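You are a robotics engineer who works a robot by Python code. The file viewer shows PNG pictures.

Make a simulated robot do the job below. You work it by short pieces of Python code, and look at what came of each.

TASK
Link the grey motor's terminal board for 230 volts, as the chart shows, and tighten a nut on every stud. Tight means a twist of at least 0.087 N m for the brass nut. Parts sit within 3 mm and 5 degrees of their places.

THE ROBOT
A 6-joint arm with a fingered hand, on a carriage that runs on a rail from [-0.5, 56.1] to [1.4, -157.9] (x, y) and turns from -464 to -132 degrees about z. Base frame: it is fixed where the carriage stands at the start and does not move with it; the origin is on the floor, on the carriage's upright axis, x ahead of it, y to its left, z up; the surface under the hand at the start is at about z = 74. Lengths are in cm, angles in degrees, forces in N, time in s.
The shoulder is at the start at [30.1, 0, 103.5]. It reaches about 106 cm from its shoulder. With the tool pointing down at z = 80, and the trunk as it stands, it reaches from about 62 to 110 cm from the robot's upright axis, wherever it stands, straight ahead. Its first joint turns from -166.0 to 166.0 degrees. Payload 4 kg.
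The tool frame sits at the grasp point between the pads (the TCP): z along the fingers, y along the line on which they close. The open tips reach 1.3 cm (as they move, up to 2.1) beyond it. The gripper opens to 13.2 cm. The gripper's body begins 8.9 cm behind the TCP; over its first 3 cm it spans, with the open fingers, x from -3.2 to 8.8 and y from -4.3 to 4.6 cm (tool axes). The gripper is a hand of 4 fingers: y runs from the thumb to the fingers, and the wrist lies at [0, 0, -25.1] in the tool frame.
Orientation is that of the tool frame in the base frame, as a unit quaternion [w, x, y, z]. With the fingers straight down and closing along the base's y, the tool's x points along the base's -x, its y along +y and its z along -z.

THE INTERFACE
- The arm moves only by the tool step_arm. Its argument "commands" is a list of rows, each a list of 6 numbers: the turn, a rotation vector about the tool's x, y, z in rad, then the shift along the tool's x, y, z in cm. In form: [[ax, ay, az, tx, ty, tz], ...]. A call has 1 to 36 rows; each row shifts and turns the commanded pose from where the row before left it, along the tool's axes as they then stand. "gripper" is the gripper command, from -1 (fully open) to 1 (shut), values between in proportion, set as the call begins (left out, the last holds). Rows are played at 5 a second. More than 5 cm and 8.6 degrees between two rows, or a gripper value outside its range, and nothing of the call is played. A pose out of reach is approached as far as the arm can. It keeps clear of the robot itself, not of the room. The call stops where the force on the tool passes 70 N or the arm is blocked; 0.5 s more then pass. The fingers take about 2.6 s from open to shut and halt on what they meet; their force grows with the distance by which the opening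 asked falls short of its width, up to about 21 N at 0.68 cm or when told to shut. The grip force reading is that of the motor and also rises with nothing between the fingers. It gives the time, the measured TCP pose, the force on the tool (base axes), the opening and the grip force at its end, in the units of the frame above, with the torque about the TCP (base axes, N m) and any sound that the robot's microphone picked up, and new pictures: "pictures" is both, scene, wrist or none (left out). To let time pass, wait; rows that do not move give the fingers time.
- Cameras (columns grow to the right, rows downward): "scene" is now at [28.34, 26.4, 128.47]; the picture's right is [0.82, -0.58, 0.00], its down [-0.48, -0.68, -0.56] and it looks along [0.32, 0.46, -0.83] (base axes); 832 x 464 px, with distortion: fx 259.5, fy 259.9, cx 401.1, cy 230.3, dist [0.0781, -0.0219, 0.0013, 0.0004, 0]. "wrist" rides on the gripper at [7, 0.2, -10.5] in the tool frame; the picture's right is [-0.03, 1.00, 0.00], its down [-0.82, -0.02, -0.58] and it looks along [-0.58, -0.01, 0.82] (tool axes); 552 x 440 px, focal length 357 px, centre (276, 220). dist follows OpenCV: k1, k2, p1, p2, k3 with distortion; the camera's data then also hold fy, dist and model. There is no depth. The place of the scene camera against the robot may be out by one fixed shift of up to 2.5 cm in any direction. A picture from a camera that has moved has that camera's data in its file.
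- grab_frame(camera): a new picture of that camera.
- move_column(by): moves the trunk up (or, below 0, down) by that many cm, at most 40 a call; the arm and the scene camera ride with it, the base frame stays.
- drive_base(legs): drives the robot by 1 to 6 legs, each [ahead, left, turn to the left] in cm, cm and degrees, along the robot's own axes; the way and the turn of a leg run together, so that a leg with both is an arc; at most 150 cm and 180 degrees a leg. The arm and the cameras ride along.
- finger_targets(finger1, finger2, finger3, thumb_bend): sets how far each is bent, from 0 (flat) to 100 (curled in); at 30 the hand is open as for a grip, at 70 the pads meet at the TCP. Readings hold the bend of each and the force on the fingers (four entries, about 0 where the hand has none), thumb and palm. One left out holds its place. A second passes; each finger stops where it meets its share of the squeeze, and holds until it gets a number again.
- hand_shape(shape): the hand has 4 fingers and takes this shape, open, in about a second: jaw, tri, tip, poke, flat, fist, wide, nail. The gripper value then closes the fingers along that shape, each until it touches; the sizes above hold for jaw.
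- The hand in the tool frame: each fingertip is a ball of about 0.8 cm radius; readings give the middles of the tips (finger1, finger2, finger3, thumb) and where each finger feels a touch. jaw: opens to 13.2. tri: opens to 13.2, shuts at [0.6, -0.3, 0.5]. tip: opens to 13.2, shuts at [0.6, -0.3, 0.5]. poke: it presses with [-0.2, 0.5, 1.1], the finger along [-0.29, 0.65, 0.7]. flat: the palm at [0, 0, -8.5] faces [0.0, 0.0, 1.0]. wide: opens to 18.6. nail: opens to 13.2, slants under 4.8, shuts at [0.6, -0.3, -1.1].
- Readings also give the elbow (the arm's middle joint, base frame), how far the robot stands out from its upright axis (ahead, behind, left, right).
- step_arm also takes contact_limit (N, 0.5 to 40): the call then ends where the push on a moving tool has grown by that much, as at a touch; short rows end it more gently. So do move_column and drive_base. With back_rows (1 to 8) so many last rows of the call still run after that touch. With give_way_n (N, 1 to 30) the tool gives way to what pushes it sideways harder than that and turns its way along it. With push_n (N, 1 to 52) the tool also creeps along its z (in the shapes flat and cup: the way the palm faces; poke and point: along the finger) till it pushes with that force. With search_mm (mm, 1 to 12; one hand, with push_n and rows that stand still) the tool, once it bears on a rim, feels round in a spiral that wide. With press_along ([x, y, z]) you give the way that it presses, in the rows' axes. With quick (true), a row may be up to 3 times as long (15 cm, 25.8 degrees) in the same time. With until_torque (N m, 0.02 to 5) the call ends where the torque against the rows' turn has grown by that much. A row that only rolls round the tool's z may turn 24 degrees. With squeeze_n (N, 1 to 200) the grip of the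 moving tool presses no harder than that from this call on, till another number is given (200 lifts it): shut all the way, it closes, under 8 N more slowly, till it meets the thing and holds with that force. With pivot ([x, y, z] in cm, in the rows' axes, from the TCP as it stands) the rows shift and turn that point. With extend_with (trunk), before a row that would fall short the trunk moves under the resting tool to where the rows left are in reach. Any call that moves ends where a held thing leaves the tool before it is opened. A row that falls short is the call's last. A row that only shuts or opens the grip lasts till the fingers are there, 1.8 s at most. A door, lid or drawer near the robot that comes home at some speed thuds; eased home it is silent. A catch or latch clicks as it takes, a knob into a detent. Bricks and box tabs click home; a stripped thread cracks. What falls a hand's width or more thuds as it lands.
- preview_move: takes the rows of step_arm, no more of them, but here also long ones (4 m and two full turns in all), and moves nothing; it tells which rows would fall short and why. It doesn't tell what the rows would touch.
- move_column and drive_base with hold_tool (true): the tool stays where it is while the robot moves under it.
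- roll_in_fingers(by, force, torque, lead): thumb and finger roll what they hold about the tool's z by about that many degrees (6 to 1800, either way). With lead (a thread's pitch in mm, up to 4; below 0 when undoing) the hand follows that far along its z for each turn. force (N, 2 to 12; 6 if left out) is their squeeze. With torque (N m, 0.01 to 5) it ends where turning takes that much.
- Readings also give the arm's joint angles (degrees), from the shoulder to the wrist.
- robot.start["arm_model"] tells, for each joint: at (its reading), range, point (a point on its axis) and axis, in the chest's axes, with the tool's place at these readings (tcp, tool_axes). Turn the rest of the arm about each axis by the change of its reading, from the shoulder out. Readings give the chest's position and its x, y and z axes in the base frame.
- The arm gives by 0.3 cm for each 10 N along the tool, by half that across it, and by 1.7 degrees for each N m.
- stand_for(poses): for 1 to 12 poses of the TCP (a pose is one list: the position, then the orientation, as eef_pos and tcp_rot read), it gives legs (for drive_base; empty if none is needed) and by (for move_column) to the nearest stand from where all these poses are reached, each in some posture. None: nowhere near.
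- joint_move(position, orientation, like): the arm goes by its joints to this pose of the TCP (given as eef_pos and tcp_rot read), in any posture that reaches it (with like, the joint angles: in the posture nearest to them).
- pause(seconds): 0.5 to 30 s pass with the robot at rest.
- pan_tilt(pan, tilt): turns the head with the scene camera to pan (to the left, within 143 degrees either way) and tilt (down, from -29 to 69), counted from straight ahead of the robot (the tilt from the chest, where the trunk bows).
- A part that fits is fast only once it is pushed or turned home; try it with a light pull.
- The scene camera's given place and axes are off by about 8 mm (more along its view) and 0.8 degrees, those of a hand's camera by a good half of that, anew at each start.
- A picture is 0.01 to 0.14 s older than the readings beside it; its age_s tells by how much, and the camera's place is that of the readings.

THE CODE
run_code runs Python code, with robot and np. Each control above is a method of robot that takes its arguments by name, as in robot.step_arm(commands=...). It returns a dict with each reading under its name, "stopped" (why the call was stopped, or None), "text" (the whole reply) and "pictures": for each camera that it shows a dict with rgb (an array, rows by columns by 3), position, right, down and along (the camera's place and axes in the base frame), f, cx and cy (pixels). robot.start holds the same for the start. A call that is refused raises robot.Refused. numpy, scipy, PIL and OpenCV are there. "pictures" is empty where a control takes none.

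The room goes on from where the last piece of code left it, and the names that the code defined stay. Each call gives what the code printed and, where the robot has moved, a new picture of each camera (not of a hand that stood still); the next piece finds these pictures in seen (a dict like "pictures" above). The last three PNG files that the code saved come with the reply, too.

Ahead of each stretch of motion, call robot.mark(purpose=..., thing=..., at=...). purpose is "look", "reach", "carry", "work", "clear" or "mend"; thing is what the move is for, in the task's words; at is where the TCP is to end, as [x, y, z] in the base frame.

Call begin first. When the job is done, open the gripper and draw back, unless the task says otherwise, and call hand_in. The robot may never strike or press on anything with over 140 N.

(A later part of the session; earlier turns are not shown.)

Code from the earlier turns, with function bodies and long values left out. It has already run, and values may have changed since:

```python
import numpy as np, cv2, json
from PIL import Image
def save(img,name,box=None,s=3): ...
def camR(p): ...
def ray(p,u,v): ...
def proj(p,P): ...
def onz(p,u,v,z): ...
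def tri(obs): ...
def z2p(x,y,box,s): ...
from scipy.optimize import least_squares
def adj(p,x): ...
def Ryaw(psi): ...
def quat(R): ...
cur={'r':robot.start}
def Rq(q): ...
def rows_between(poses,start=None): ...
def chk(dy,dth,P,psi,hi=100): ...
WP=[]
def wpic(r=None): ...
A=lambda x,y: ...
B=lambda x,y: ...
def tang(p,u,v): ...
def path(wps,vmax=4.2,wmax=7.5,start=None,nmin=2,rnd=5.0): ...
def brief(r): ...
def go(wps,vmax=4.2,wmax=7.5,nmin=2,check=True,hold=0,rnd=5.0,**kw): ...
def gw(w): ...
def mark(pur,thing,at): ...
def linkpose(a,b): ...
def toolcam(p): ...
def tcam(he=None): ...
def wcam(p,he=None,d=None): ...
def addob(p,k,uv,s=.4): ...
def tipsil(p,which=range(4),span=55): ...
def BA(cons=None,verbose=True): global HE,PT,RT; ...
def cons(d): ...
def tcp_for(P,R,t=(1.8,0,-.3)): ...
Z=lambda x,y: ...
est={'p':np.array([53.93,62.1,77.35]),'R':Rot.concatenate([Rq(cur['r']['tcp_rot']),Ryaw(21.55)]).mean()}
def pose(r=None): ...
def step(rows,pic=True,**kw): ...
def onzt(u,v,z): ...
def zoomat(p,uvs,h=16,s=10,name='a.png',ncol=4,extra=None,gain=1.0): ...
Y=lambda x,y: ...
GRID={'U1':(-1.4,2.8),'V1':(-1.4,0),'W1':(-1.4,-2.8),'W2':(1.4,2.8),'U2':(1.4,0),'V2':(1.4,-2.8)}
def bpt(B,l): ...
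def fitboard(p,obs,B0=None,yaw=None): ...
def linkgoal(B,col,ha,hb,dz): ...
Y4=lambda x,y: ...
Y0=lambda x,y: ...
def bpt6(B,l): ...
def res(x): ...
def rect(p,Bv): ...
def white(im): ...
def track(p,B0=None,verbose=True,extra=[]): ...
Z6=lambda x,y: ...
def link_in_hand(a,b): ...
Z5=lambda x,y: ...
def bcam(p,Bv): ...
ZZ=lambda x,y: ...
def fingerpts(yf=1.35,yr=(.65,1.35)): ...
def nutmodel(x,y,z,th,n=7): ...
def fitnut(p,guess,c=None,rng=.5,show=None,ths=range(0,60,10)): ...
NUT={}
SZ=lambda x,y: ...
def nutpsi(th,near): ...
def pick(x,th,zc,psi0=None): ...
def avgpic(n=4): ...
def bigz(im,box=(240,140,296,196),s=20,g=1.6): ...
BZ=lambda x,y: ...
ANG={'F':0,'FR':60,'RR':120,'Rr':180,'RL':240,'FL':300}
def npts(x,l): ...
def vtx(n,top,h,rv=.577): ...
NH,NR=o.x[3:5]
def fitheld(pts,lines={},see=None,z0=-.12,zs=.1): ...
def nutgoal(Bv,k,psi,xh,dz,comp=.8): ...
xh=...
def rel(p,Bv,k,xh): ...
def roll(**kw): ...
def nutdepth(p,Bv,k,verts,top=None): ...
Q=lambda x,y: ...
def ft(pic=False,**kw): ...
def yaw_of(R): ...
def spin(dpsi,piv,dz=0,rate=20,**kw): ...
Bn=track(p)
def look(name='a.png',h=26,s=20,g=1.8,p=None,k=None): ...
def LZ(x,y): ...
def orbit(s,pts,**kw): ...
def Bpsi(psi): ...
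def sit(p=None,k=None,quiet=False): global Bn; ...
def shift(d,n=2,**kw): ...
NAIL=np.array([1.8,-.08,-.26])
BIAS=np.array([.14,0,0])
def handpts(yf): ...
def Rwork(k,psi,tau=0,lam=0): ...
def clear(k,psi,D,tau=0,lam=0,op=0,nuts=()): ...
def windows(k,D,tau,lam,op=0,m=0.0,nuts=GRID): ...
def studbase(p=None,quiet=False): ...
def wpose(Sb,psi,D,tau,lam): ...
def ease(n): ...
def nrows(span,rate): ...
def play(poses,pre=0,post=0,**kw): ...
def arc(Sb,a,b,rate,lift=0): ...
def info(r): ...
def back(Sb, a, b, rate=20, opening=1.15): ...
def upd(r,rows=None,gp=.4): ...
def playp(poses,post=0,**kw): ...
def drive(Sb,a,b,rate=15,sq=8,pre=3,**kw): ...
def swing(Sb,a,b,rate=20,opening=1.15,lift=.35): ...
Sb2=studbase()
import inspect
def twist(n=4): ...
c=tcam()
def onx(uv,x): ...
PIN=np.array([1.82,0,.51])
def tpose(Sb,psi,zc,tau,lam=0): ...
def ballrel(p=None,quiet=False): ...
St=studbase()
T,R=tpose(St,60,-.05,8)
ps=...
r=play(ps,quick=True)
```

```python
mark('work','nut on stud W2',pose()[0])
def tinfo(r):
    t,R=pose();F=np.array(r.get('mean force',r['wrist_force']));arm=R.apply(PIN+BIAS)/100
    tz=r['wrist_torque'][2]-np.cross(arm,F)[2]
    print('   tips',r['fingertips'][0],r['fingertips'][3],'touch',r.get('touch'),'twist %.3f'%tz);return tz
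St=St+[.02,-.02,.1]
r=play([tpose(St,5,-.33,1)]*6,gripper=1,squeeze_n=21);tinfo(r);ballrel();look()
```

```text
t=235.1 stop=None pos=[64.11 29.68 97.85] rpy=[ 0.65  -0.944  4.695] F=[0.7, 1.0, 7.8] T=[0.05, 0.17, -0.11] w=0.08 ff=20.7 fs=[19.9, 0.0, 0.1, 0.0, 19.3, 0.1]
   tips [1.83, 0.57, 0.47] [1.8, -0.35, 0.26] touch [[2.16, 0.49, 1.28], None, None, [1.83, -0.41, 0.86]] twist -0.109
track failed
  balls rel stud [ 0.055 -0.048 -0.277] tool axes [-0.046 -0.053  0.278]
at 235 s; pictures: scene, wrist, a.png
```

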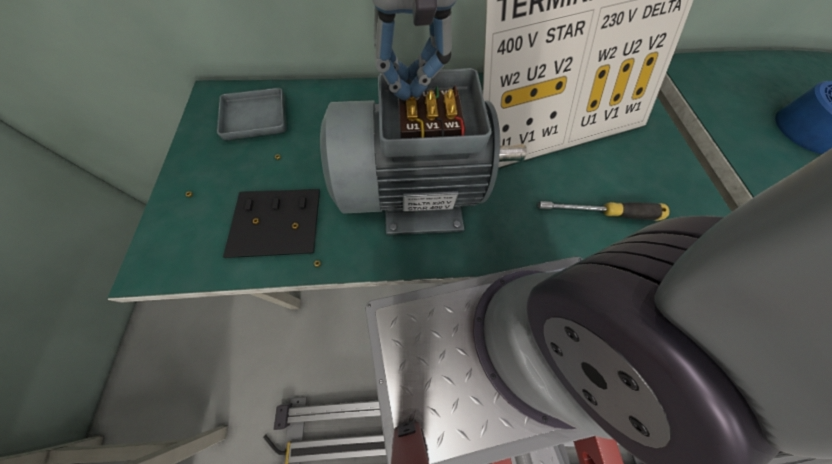

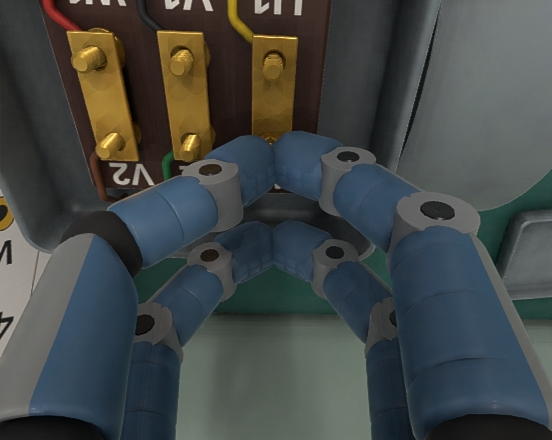

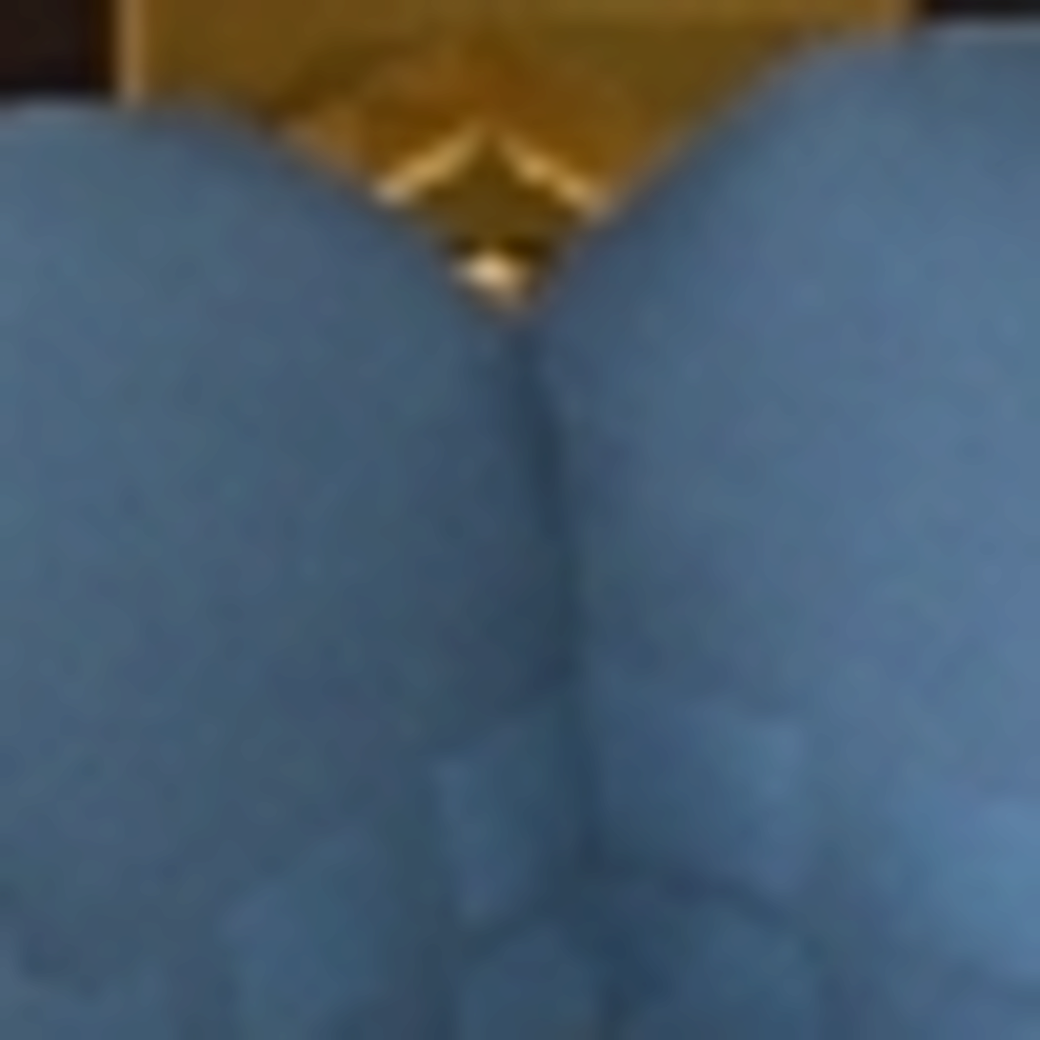

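```python
def playt(poses,post=0,**kw):
    pv=PIN+BIAS;p,R=pose()
    rows=rows_between([(q+Rq_.apply(pv),Rq_) for q,Rq_ in poses],start=(p+R.apply(pv),R))+[[0]*6]*post
    r=robot.step_arm(commands=rows,pivot=[float(a) for a in pv],pictures='wrist',**kw);cur['r']=r
    est['p'],est['R']=poses[-1] if r['stopped'] is None else pose(r)
    brief(r);w=wpic(r);w['tp']=pose();return r
Wg=WP[-1]
r=playt([tpose(St,p_,-.33,1) for p_ in np.arange(3,-8,-2.)],post=2,until_torque=.3);tinfo(r);twist(2)
Image.fromarray(np.hstack([bigz(w['rgb'],(250,115,300,165),12,1.8) for w in(Wg,WP[-1])])).save('a.png')
```

```text
t=236.8 stop=None pos=[63.98 29.16 97.9 ] rpy=[ 0.499 -0.659 -6.884] F=[-1.9, 0.8, 9.6] T=[0.09, 0.19, 0.1] w=0.06 ff=21.2 fs=[20.6, 0.0, 0.0, 0.1, 19.8, 0.0]
   tips [1.83, 0.57, 0.47] [1.8, -0.35, 0.26] touch [[1.75, 0.48, 1.19], None, None, [2.19, -0.38, 0.91]] twist 0.089
twist [0.091 0.082] mean 0.086 F [-1.29  0.19  8.41] [20.5, 0.1, 0.1, 0.0, 19.5, 0.0] [[1.8, 0.48, 1.18], None, None, [2.18, -0.41, 0.88]]
at 238 s; pictures: scene, wrist, a.png
```

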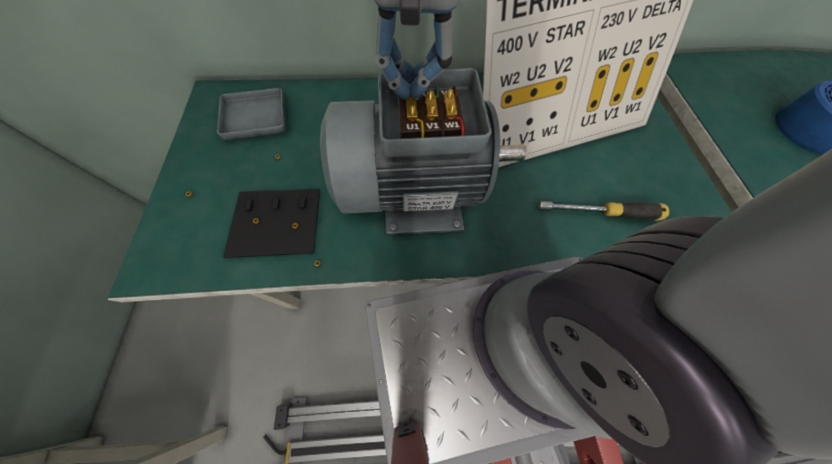

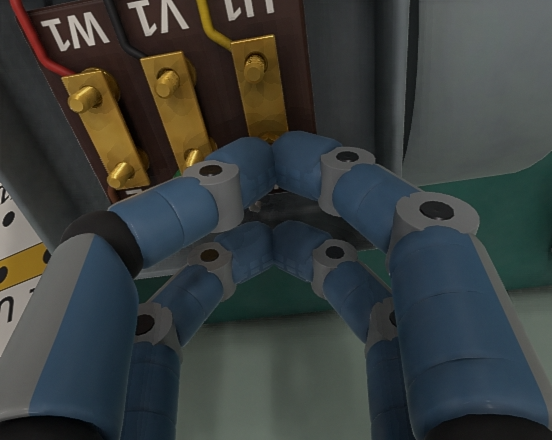

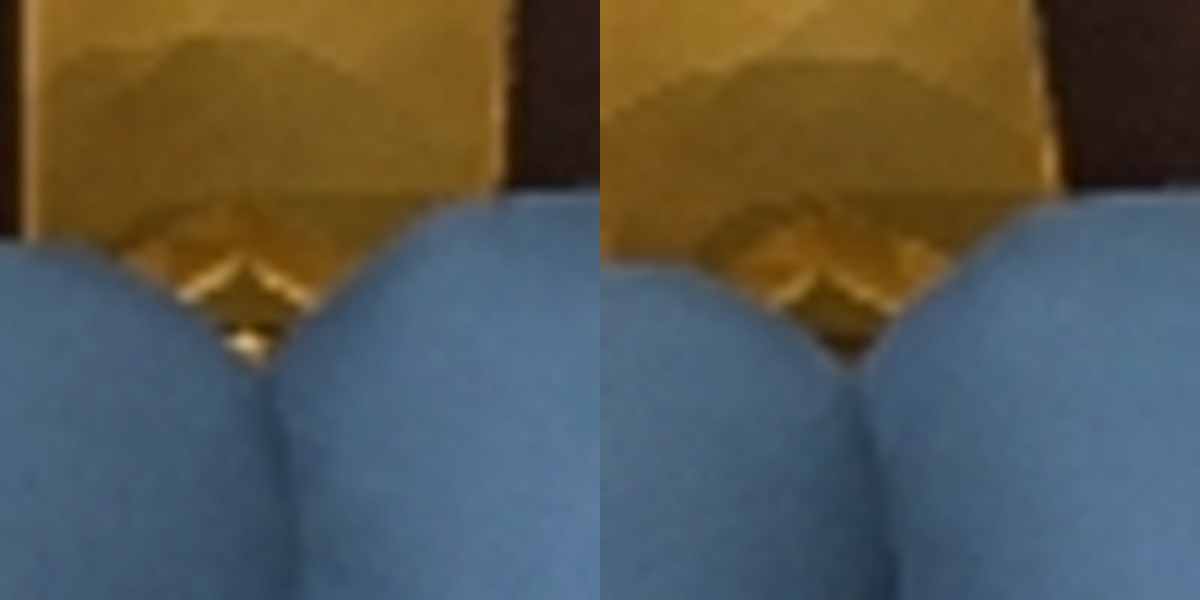

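```python
Wg2=WP[-1]
r=playt([tpose(St,p_,-.33,1) for p_ in np.arange(-9,-24,-2.)],post=2,until_torque=.16);tinfo(r);twist(2)
Image.fromarray(np.hstack([bigz(w['rgb'],(250,115,300,165),12,1.8) for w in(Wg2,WP[-1])])).save('a.png')
```

```text
t=240.0 stop=None pos=[64.05 28.68 97.9 ] rpy=[  0.338  -0.517 -22.734] F=[-0.6, 0.6, 7.8] T=[0.13, 0.18, 0.05] w=0.04 ff=21.1 fs=[21.1, 0.1, 0.0, 0.0, 19.9, 0.0]
   tips [1.79, 0.6, 0.5] [1.71, -0.43, 0.3] touch [[1.9, 0.63, 1.24], None, None, [2.11, -0.49, 1.07]] twist 0.036
twist [0.13  0.133] mean 0.131 F [-0.37  1.38  7.96] [20.8, 0.1, 0.0, 0.1, 20.1, 0.1] [[1.94, 0.53, 1.34], None, None, [2.1, -0.46, 1.14]]
at 241 s; pictures: scene, wrist, a.png
```

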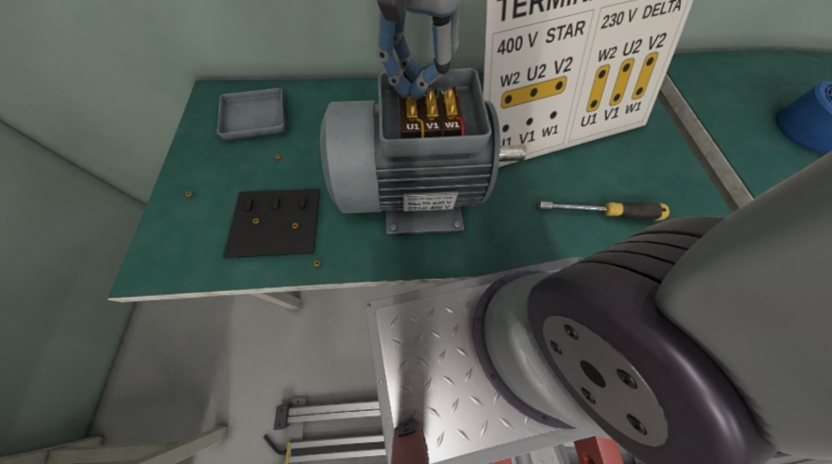

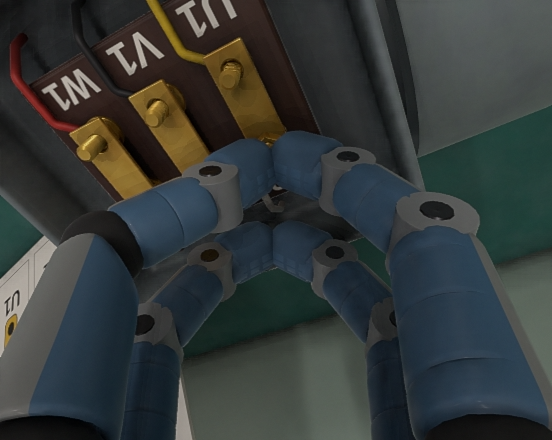

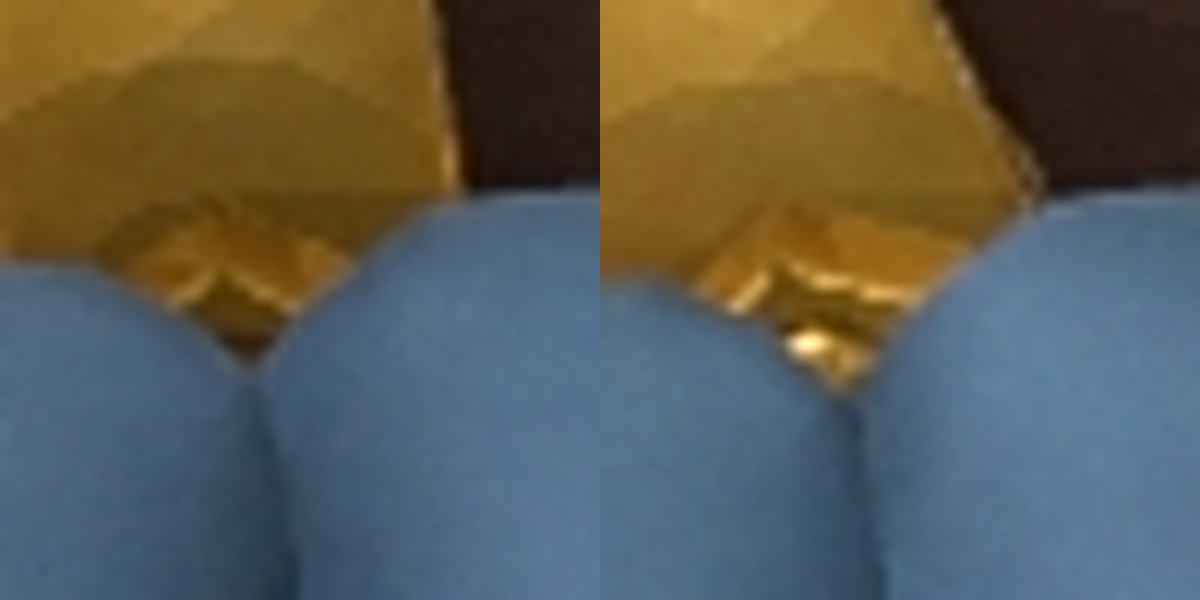

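```python
T,R=tpose(St,-40,2.4,2)
mark('clear','nut on stud W2',T)
ps=[tpose(St,-23,-.2,1)]*2+[tpose(St,-23,.1,1),tpose(St,-24,.7,1),tpose(St,-28,1.4,1),tpose(St,-35,2.0,2),(T,R)]
r=play(ps,gripper=gw(1.0));cur['freeze']=False;ballrel();look(h=22,s=22)
```

```text
t=242.8 stop=None pos=[ 63.65  28.24 100.55] rpy=[  0.306  -1.841 -40.138] F=[0.3, -0.7, 0.6] T=[-0.01, -0.01, 0.0] w=1.07 ff=0.0 fs=[0.0, 0.0, 0.0, 0.0, 0.0, 0.1]
  balls rel stud [-0.016  0.044  2.488] tool axes [-0.046  0.024 -2.488]
at 243 s; pictures: scene, wrist, a.png
```

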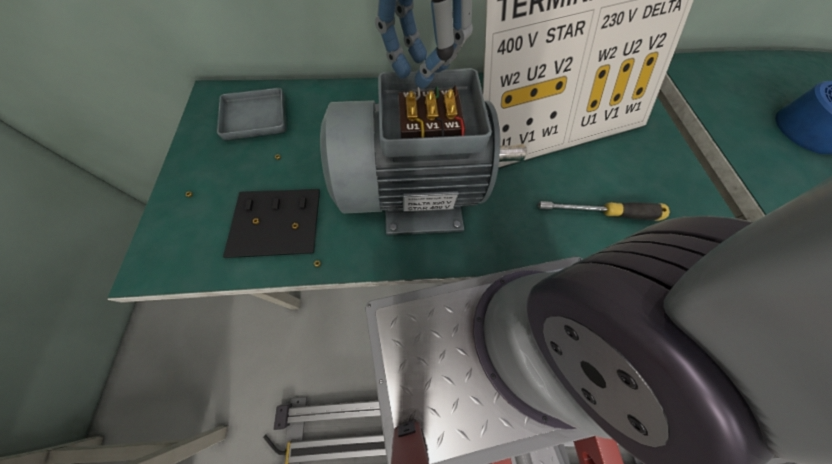

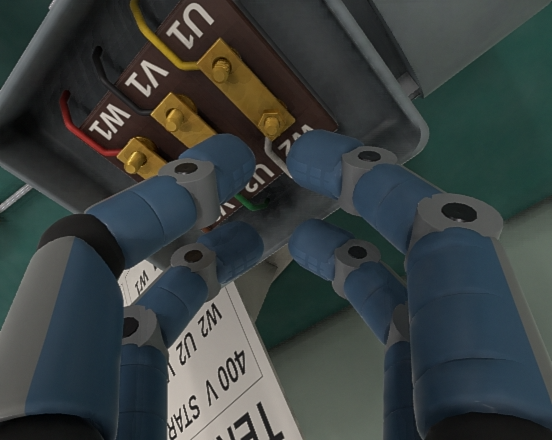

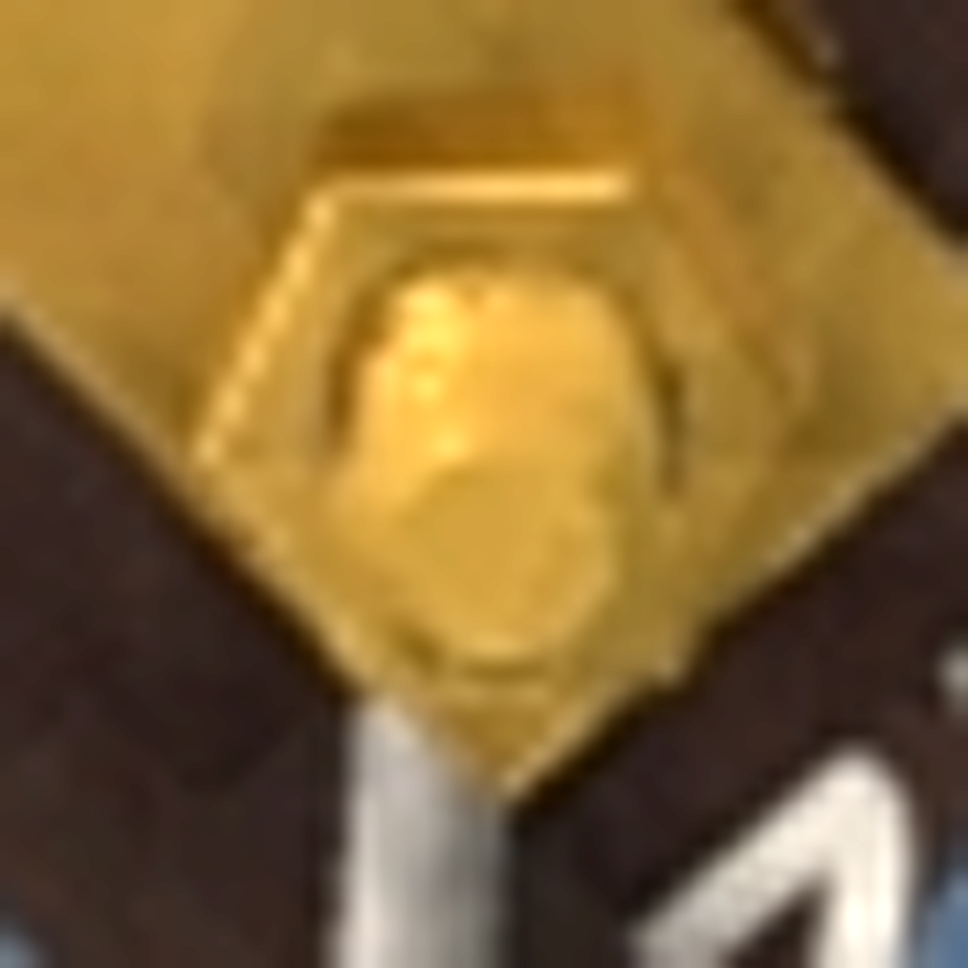

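```python
nutdepth(WP[-1],Bn,'W2',[LZ(325,192),LZ(640,182),LZ(198,470)],LZ(497,560))
print(robot.start['text'][:1500])
```

```text
nut top z -0.493 flat normal 20.7 rms 0.24 off [-0.139 -0.191]
clock: 0.0
eef_pos: [51.59, 16.19, 120.24]
tcp_rot: [0.0, 0.001, 1.0, 0.001]
wrist_force: [0.9, -0.9, -0.6]
wrist_torque: [-0.05, -0.01, -0.01]
grip_width: 13.22
finger_force: 0.1
shape: jaw
bend: [30.0, 30.0, 30.0, 30.0]
finger forces: [0.1, 0.1, 0.1, 0.0, 0.0, 0.0]
fingertips: [[1.83, 7.39, 0.55], [-1.81, 7.37, 0.51], [-1.72, -7.41, 0.49], [1.83, -7.33, 0.5]]
joint angles: [-37.0, -20.2, 0.0, 115.2, 0.0, 85.0, -53.0]
elbow: [21.76, -6.37, 144.91]
trunk travel left (down, up): [-35.0, 27.8]
robot x, y, heading: [-0.09, 0.42, 0.1]
stands out: [57.0, 30.0, 79.2, 181.1]
chest position: [30.2, 0.06, 103.57]
chest axes: [[1.0, 0.0, 0.0], [0.0, 1.0, 0.0], [0.0, 0.0, 1.0]]
head pan, tilt: [54.6, 56.1]
at 243 s; pictures: none, as the robot has not moved
```

```python
x,th=NUT['n6'];psi=nutpsi(th,-89);R=Ryaw(psi);T=tcp_for(x+[0,0,1.5],R,(1.8,-.05,-.3))
mark('reach','nut',T)
r=robot.hand_shape(shape='nail');upd(r)
r=go([(np.array([56,35,102.]),Ryaw(-58)),(np.array([46,45,99.]),Ryaw(-82)),(T+[0,0,8],R),(T,R)],hold=1,gripper=gw(2.1),squeeze_n=200)
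x,th,sc=fitnut(WP[-1],x,show='a.png');print(x,th,sc,r['fingertips'])
```

```text
t=247.1 stop=None pos=[44.93 46.1  75.56] rpy=[ -0.159   0.165 -88.055] F=[-0.7, 0.5, -0.4] T=[-0.01, 0.0, 0.02] w=1.95 ff=0.0 fs=[0.0, 0.0, 0.0, 0.0, 0.0, 0.1]
[44.866 47.755 74.45 ] 1.9422698424323745 0.9288859963417053 [[1.78, 1.8, -1.14], [-1.82, 1.79, -1.1], [-1.78, -1.78, -1.08], [1.72, -1.92, -1.06]]
at 247 s; pictures: scene, wrist, a.png
```

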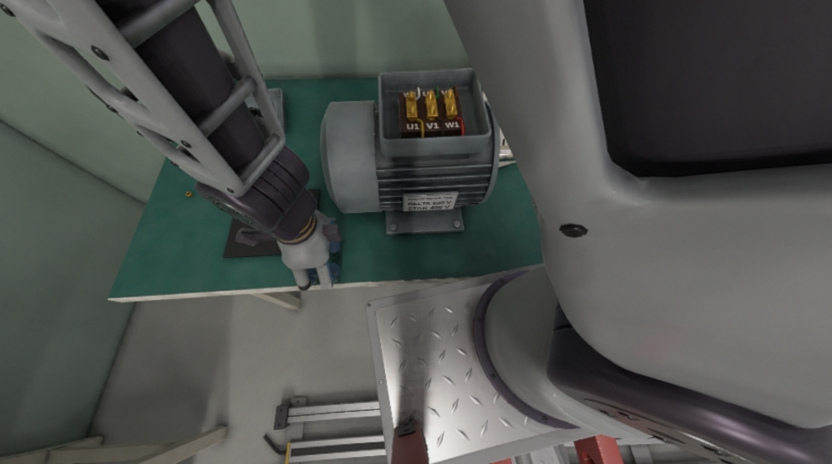

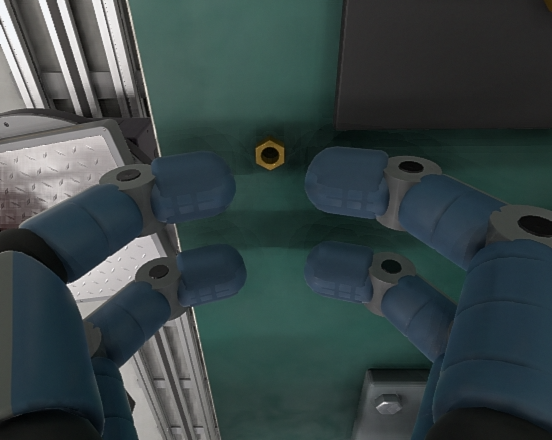

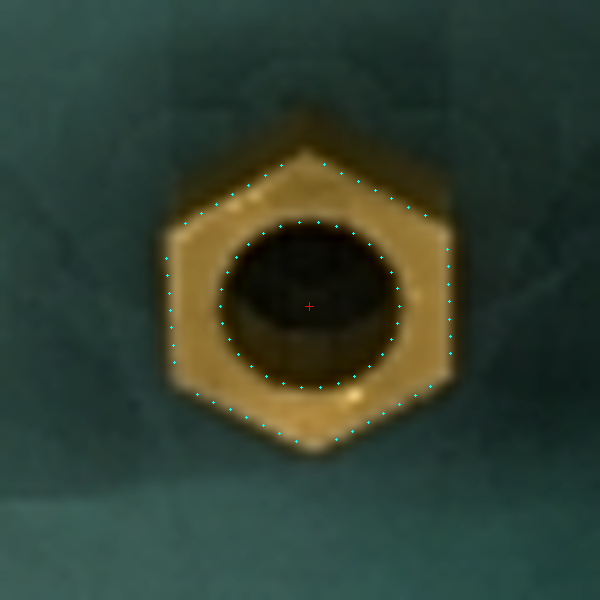

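```python
pick(x,th,73.7,-89)
```

```text
t=248.1 stop=None pos=[45.04 46.11 73.81] rpy=[ -0.159   0.165 -88.055] F=[0.0, -0.1, 0.1] T=[0.03, 0.02, -0.04] w=1.95 ff=0.0 fs=[0.0, 0.0, 0.0, 0.1, 0.0, 0.1]
t=249.5 stop=None pos=[45.06 45.99 73.66] rpy=[ -0.159   0.165 -88.055] F=[0.7, -0.5, 6.0] T=[0.0, 0.01, 0.02] w=2.02 ff=0.1 fs=[1.1, 1.6, 1.3, 0.1, 1.9, 0.0]
t=251.0 stop=None pos=[45.07 46.01 73.61] rpy=[ -0.159   0.165 -88.055] F=[0.5, -0.5, 2.5] T=[0.01, 0.02, 0.03] w=0.4 ff=4.7 fs=[4.1, 0.1, 0.1, 0.0, 4.0, 0.0]
[[1.84, 1.04, -1.28], [-1.82, 0.62, -1.19], [-1.78, -0.44, -1.11], [1.78, -1.09, -1.22]] [[1.88, 0.52, -0.8], None, None, [1.75, -0.51, -0.85]]
t=252.1 stop=None pos=[45.05 46.1  75.92] rpy=[ -0.159   0.165 -88.055] F=[0.8, 0.0, 0.1] T=[0.0, -0.01, 0.0] w=0.28 ff=5.1 fs=[3.4, 0.0, 0.0, 0.0, 3.5, 0.1]
[[1.82, 1.04, -1.06], [-1.82, 0.62, -1.19], [-1.78, -0.44, -1.11], [1.66, -1.14, -1.07]] [[1.94, 0.35, -0.5], None, None, [1.89, -0.61, -0.42]]
at 252 s; pictures: scene, wrist, a.png
```

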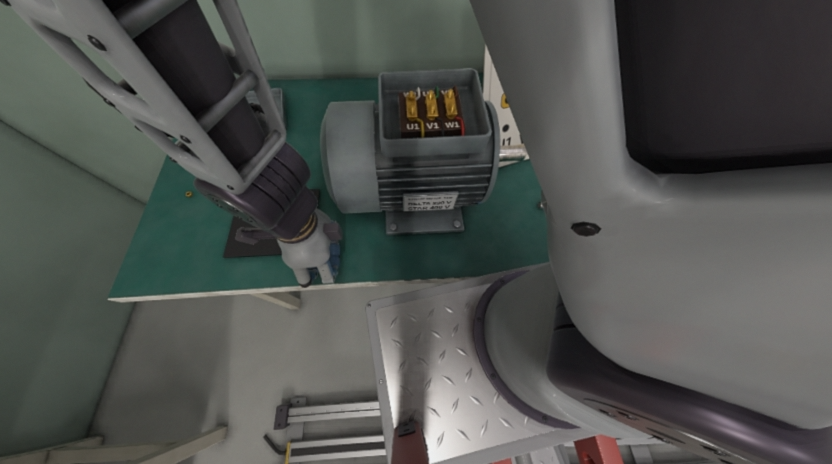

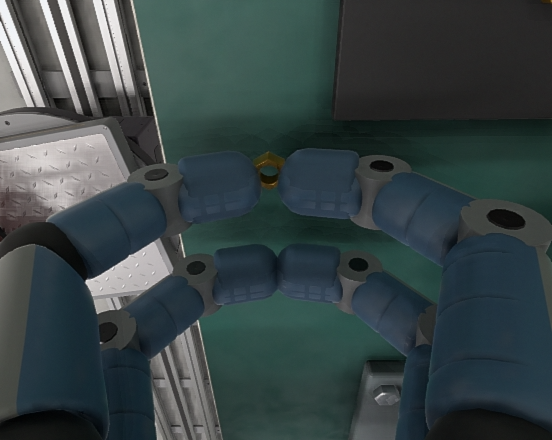

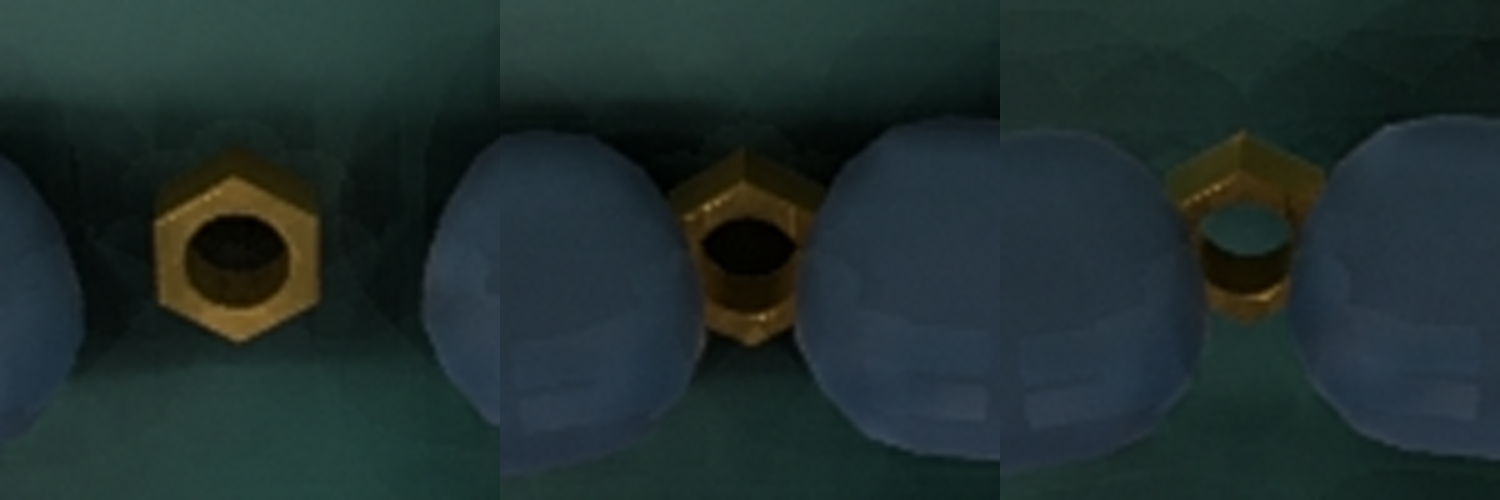

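```python
def drawheld(p,x,name='a.png',box=(240,140,296,196),s=20,Bv=None,k=None):
    im=bigz(p['rgb'],box,s).copy();c=tcam()
    f=lambda uv:(int((uv[0]-box[0]+.5)*s),int((uv[1]-box[1]+.5)*s))
    for t in(0,1):
        V=proj(c,npts(x,[vtx(a,t,NH,NR) for a in range(6)]))
        for v in V:cv2.circle(im,f(v),4,(0,255,255) if t else (255,0,0),-1)
    Image.fromarray(im).save(name)
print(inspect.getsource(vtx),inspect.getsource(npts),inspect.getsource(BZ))
cur['stud']='U1'
T,R=nutgoal(Bpsi(70),'U1',70,xh,.9)
mark('carry','nut to stud U1',T)
p,_=pose()
r=go([(p+[0,0,8],Ryaw(-75)),(np.array([46.5,44,99.5]),Ryaw(-10)),(T+[-3,2.5,3],Ryaw(55)),(T+[0,0,1.2],R),(T,R)],hold=1)
sit();rel(WP[-1],Bn,'U1',xh);drawheld(WP[-1],xh)
```

```text
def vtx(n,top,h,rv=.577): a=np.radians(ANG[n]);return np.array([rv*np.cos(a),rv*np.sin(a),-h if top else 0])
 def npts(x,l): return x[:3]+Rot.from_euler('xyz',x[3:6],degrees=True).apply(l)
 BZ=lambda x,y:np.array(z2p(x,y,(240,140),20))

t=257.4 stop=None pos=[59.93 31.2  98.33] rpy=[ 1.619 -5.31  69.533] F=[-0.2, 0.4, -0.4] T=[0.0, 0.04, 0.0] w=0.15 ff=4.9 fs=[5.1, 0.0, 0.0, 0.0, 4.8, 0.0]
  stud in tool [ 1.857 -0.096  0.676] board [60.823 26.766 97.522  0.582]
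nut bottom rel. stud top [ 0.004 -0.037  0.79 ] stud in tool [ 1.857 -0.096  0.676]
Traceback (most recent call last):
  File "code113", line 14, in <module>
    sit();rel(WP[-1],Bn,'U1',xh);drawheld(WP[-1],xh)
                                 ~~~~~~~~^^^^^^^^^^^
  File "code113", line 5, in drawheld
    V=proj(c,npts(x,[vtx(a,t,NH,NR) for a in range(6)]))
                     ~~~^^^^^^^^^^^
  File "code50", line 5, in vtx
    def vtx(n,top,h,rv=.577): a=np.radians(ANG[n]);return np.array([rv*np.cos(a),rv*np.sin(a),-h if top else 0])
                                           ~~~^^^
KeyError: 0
at 257 s; pictures: scene, wrist
```

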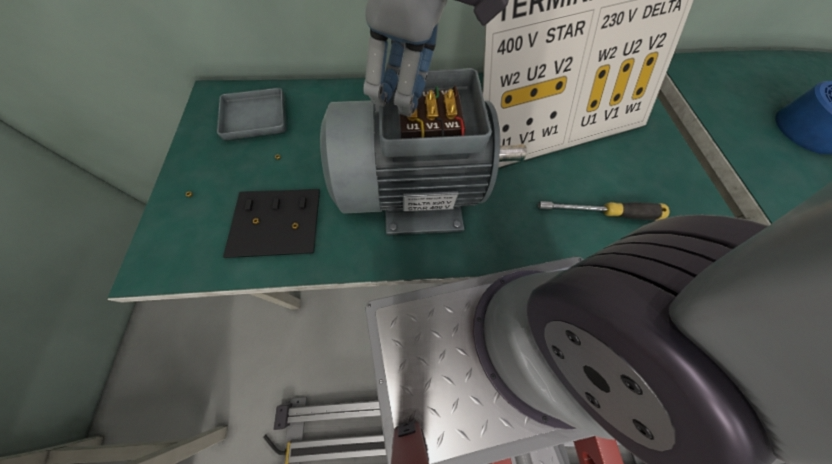

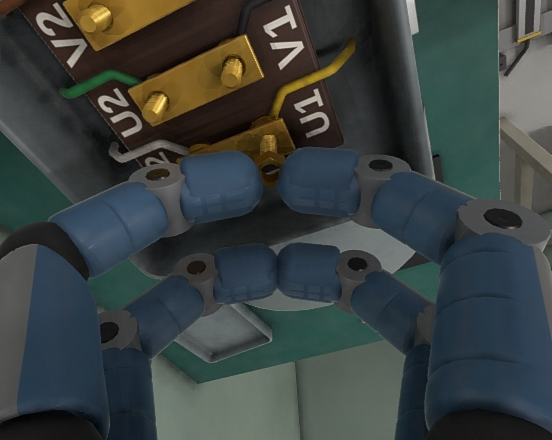

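```python
print(ANG,r['fingertips'],r['touch'])
def drawheld(p,x,name='a.png',box=(240,140,296,196),s=20):
    im=bigz(p['rgb'],box,s,2.0).copy();c=tcam()
    f=lambda uv:(int((uv[0]-box[0]+.5)*s),int((uv[1]-box[1]+.5)*s))
    for t in(0,1):
        V=proj(c,npts(x,[vtx(a,t,NH,NR) for a in ANG]))
        for v in V:cv2.circle(im,f(v),4,(0,255,255) if t else (255,0,0),-1)
    Image.fromarray(im).save(name)
drawheld(WP[-1],xh);drawheld(WP[-2],xh,'b.png')
```

```text
{'F': 0, 'FR': 60, 'RR': 120, 'Rr': 180, 'RL': 240, 'FL': 300} [[1.88, 0.98, -0.99], [-1.8, 0.67, -1.06], [-1.85, -0.47, -1.12], [1.84, -1.01, -1.12]] [[1.86, 0.53, -0.36], None, None, [1.86, -0.49, -0.22]]
at 257 s; pictures: a.png, b.png
```

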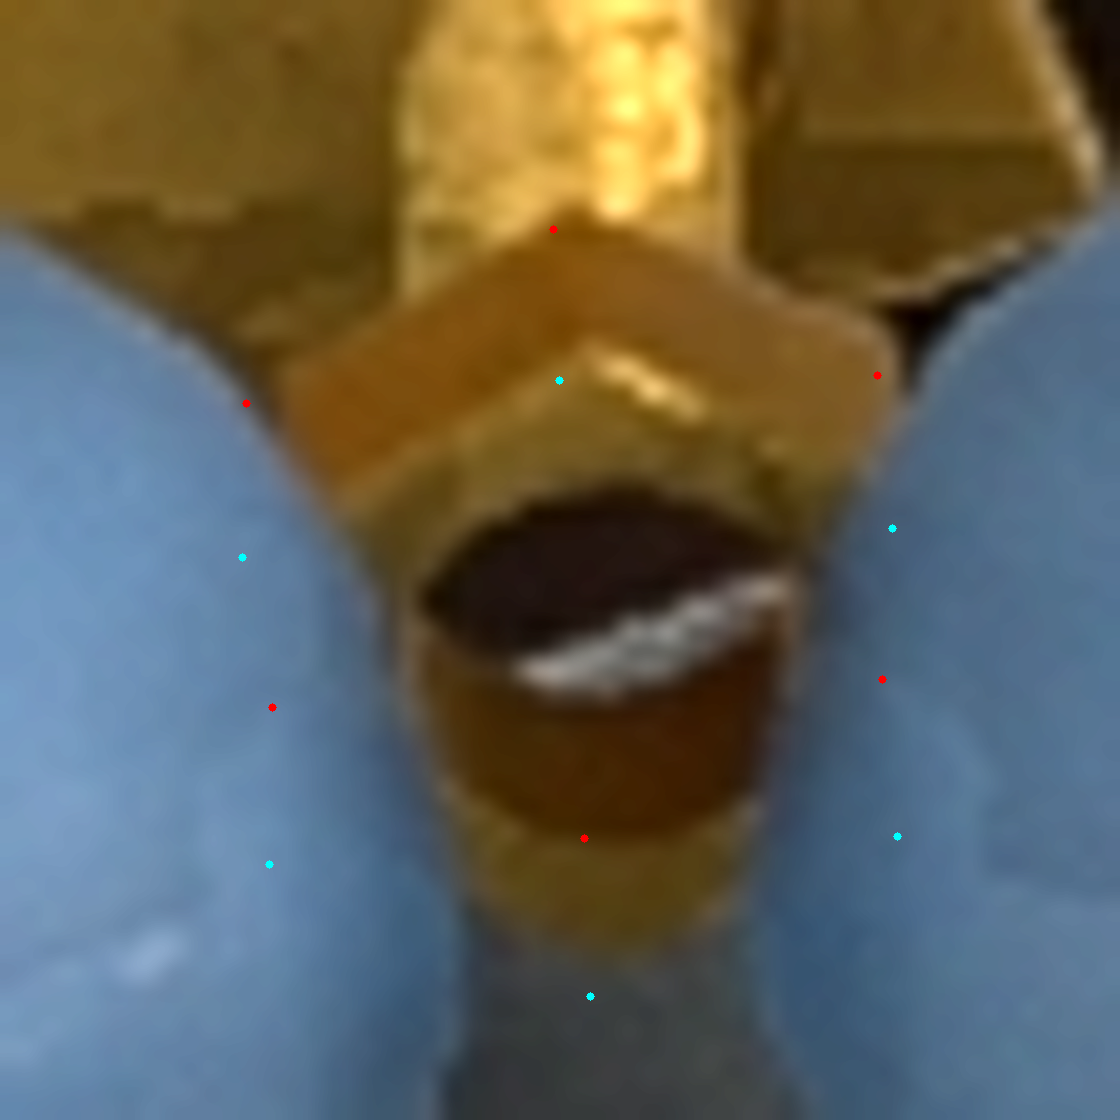

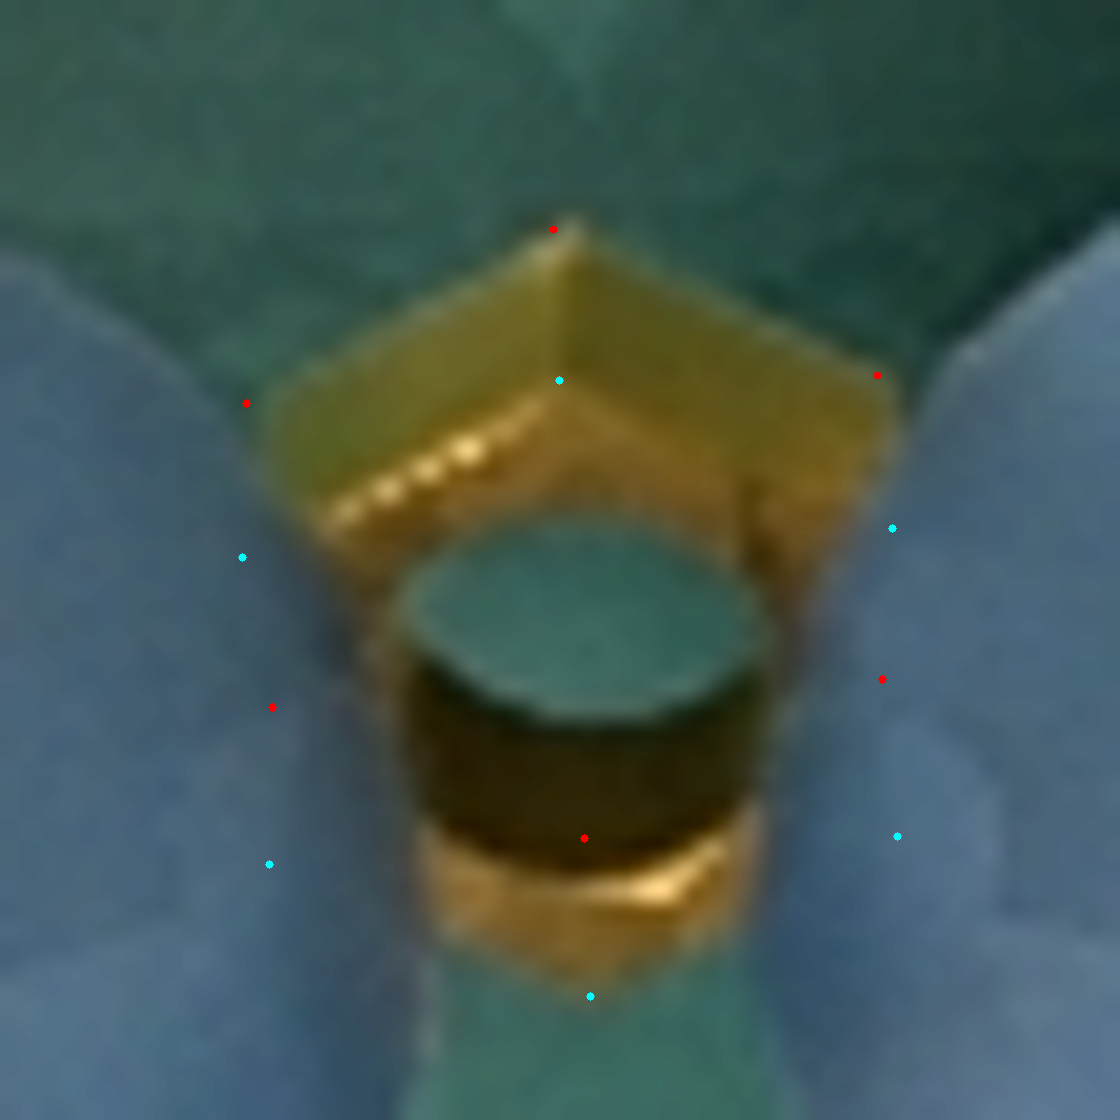

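```python
xh2=xh.copy();xh2[:3]=[1.82,-.05,-.04]
d=rel(WP[-1],Bn,'U1',xh2);p,R=pose()
T=p-np.array([d[0]*.7,d[1]*.7,0]);dz=d[2]
cur['freeze']=True
ps=[(T-[0,0,z_],R) for z_ in(.3,dz-.15,dz+.05,dz+.25,dz+.42,dz+.52)]
r=play(ps,post=1,contact_limit=3);print(r['fingertips'],r['touch']);sit();rel(WP[-1],Bn,'U1',xh2);drawheld(WP[-1],xh2)
```

```text
nut bottom rel. stud top [-0.033 -0.018  0.718] stud in tool [ 1.857 -0.096  0.676]
t=258.9 stop=None pos=[59.88 31.31 97.02] rpy=[ 1.593 -5.319 70.107] F=[0.4, -0.9, -0.4] T=[-0.01, 0.02, 0.03] w=0.16 ff=5.6 fs=[5.0, 0.0, 0.0, 0.0, 5.0, 0.0]
[[1.88, 0.98, -0.99], [-1.8, 0.67, -1.06], [-1.85, -0.47, -1.12], [1.84, -1.01, -1.12]] [[1.94, 0.49, -0.48], None, None, [1.86, -0.49, -0.4]]
  stud in tool [ 1.762 -0.006 -0.436] board [60.769 26.781 97.403  0.137]
nut bottom rel. stud top [ 0.022 -0.032 -0.401] stud in tool [ 1.762 -0.006 -0.436]
at 259 s; pictures: scene, wrist, a.png
```

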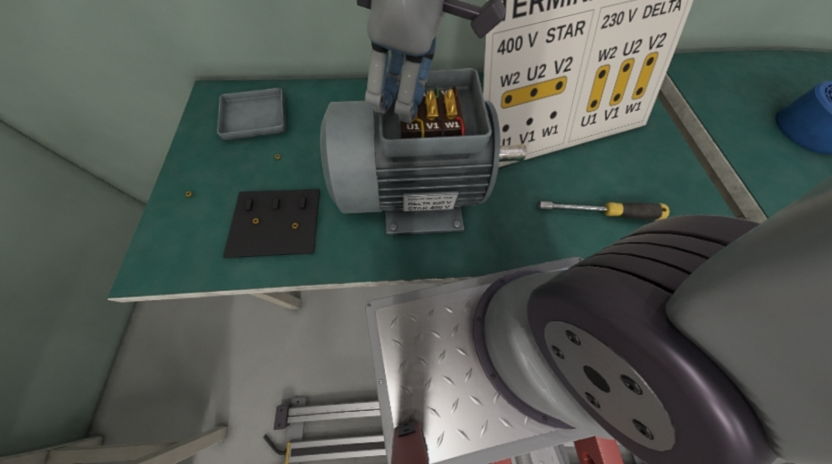

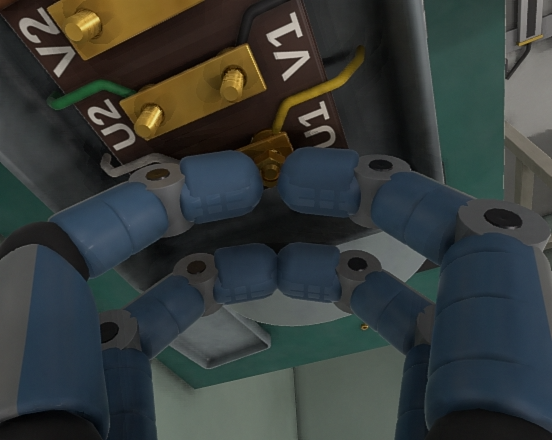

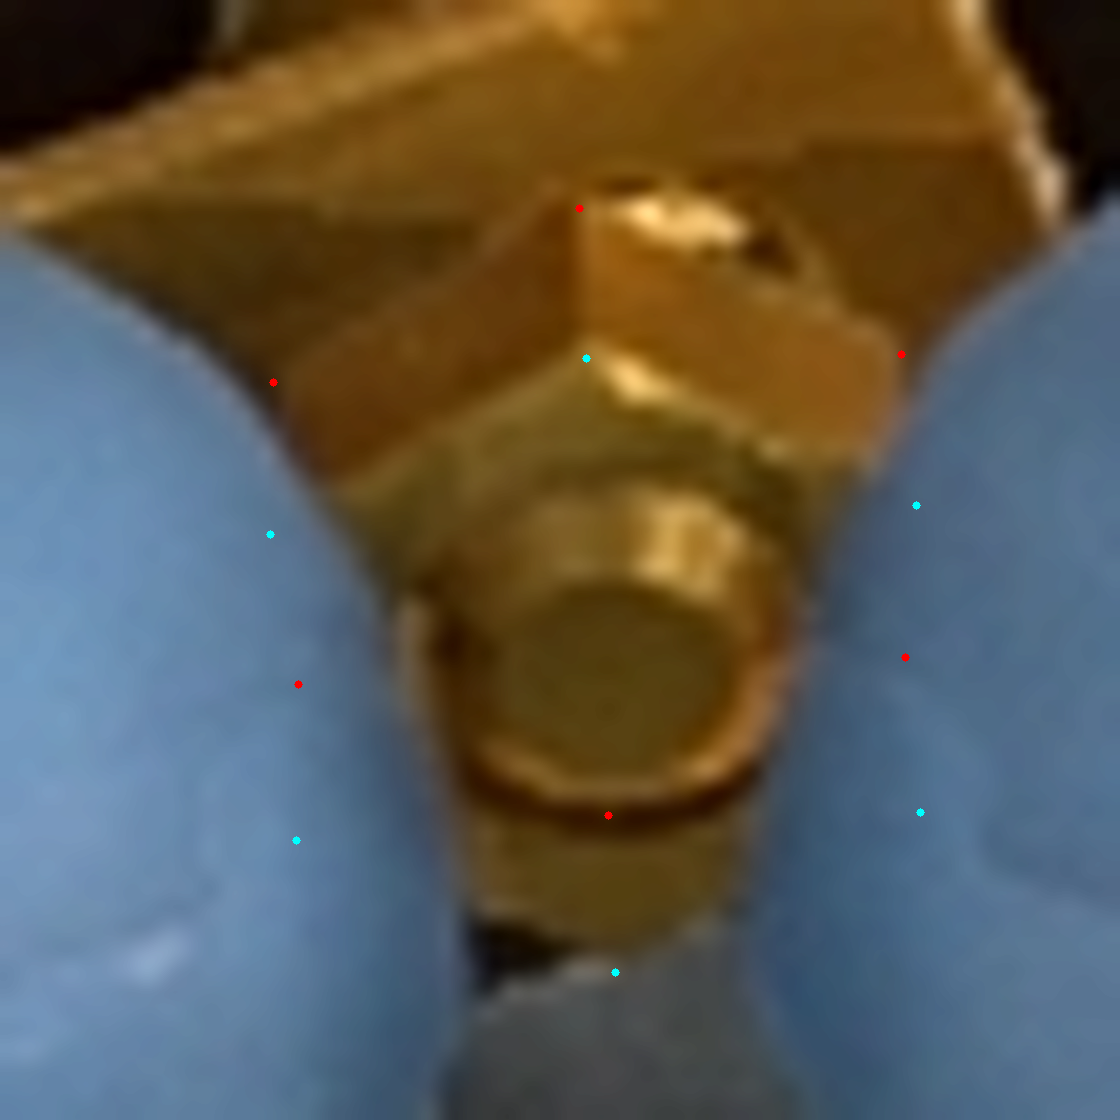

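```python
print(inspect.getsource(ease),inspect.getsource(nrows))
def arc4(Sb,a,b,rate):
    a=np.array(a,float);b=np.array(b,float);Q=[a+(b-a)*u for u in ease(nrows(b[0]-a[0],rate))]
    return Q,[wpose(Sb,*q) for q in Q]
def minclear(Q,op=0): return round(float(min(clear(cur['stud'],q[0],q[1],q[2],q[3],op,GRID) for q in Q)),2)
def turn(Sb,a,b,rate=15,sq=8,pre=3,**kw):
    """a,b=(psi,D,tau,lam)"""
    Q,ps=arc4(Sb,a,b,rate);print('clear',minclear(Q))
    r=playp([wpose(Sb,*a)]*pre+ps,quick=rate>8.5,gripper=1,squeeze_n=sq,**kw);cur['tz']=info(r);cur['q']=np.array(b,float)
    if r['stopped'] is not None:
        y=yaw_of(pose()[1]);Q=np.array(Q);y=y+360*np.round((Q[:,0].mean()-y)/360);cur['q']=Q[np.abs(Q[:,0]-y).argmin()].copy();cur['q'][0]=y
    return r
def Dnow(p=None):
    p=p or WP[-1];s=sit(p,quiet=True);t,R=p['tp'];d=R.apply(NAIL-s);print('  nails rel stud',d);return d
Sb=studbase();print(Sb)
for lam in(0,3): print(minclear(arc4(Sb,(70,.4,6,0),(-230,.5,9,lam),15)[0]))
mark('work','nut on stud U1',pose()[0])
r=turn(Sb,(70,.40,6,0),(-230,.5,9,1),pre=2);Dnow();look()
```

```text
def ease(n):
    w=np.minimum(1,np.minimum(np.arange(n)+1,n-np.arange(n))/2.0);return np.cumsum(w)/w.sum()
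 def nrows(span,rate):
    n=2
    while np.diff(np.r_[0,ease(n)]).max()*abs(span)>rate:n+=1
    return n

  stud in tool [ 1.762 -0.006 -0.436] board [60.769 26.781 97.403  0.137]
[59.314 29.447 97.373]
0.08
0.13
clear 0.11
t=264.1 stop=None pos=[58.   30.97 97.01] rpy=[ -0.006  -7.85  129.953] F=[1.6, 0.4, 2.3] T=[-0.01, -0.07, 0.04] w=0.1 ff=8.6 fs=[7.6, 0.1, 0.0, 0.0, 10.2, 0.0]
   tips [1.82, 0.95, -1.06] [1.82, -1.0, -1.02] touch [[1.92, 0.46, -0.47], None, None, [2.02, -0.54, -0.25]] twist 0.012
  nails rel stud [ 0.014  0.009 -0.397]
at 264 s; pictures: scene, wrist, a.png
```

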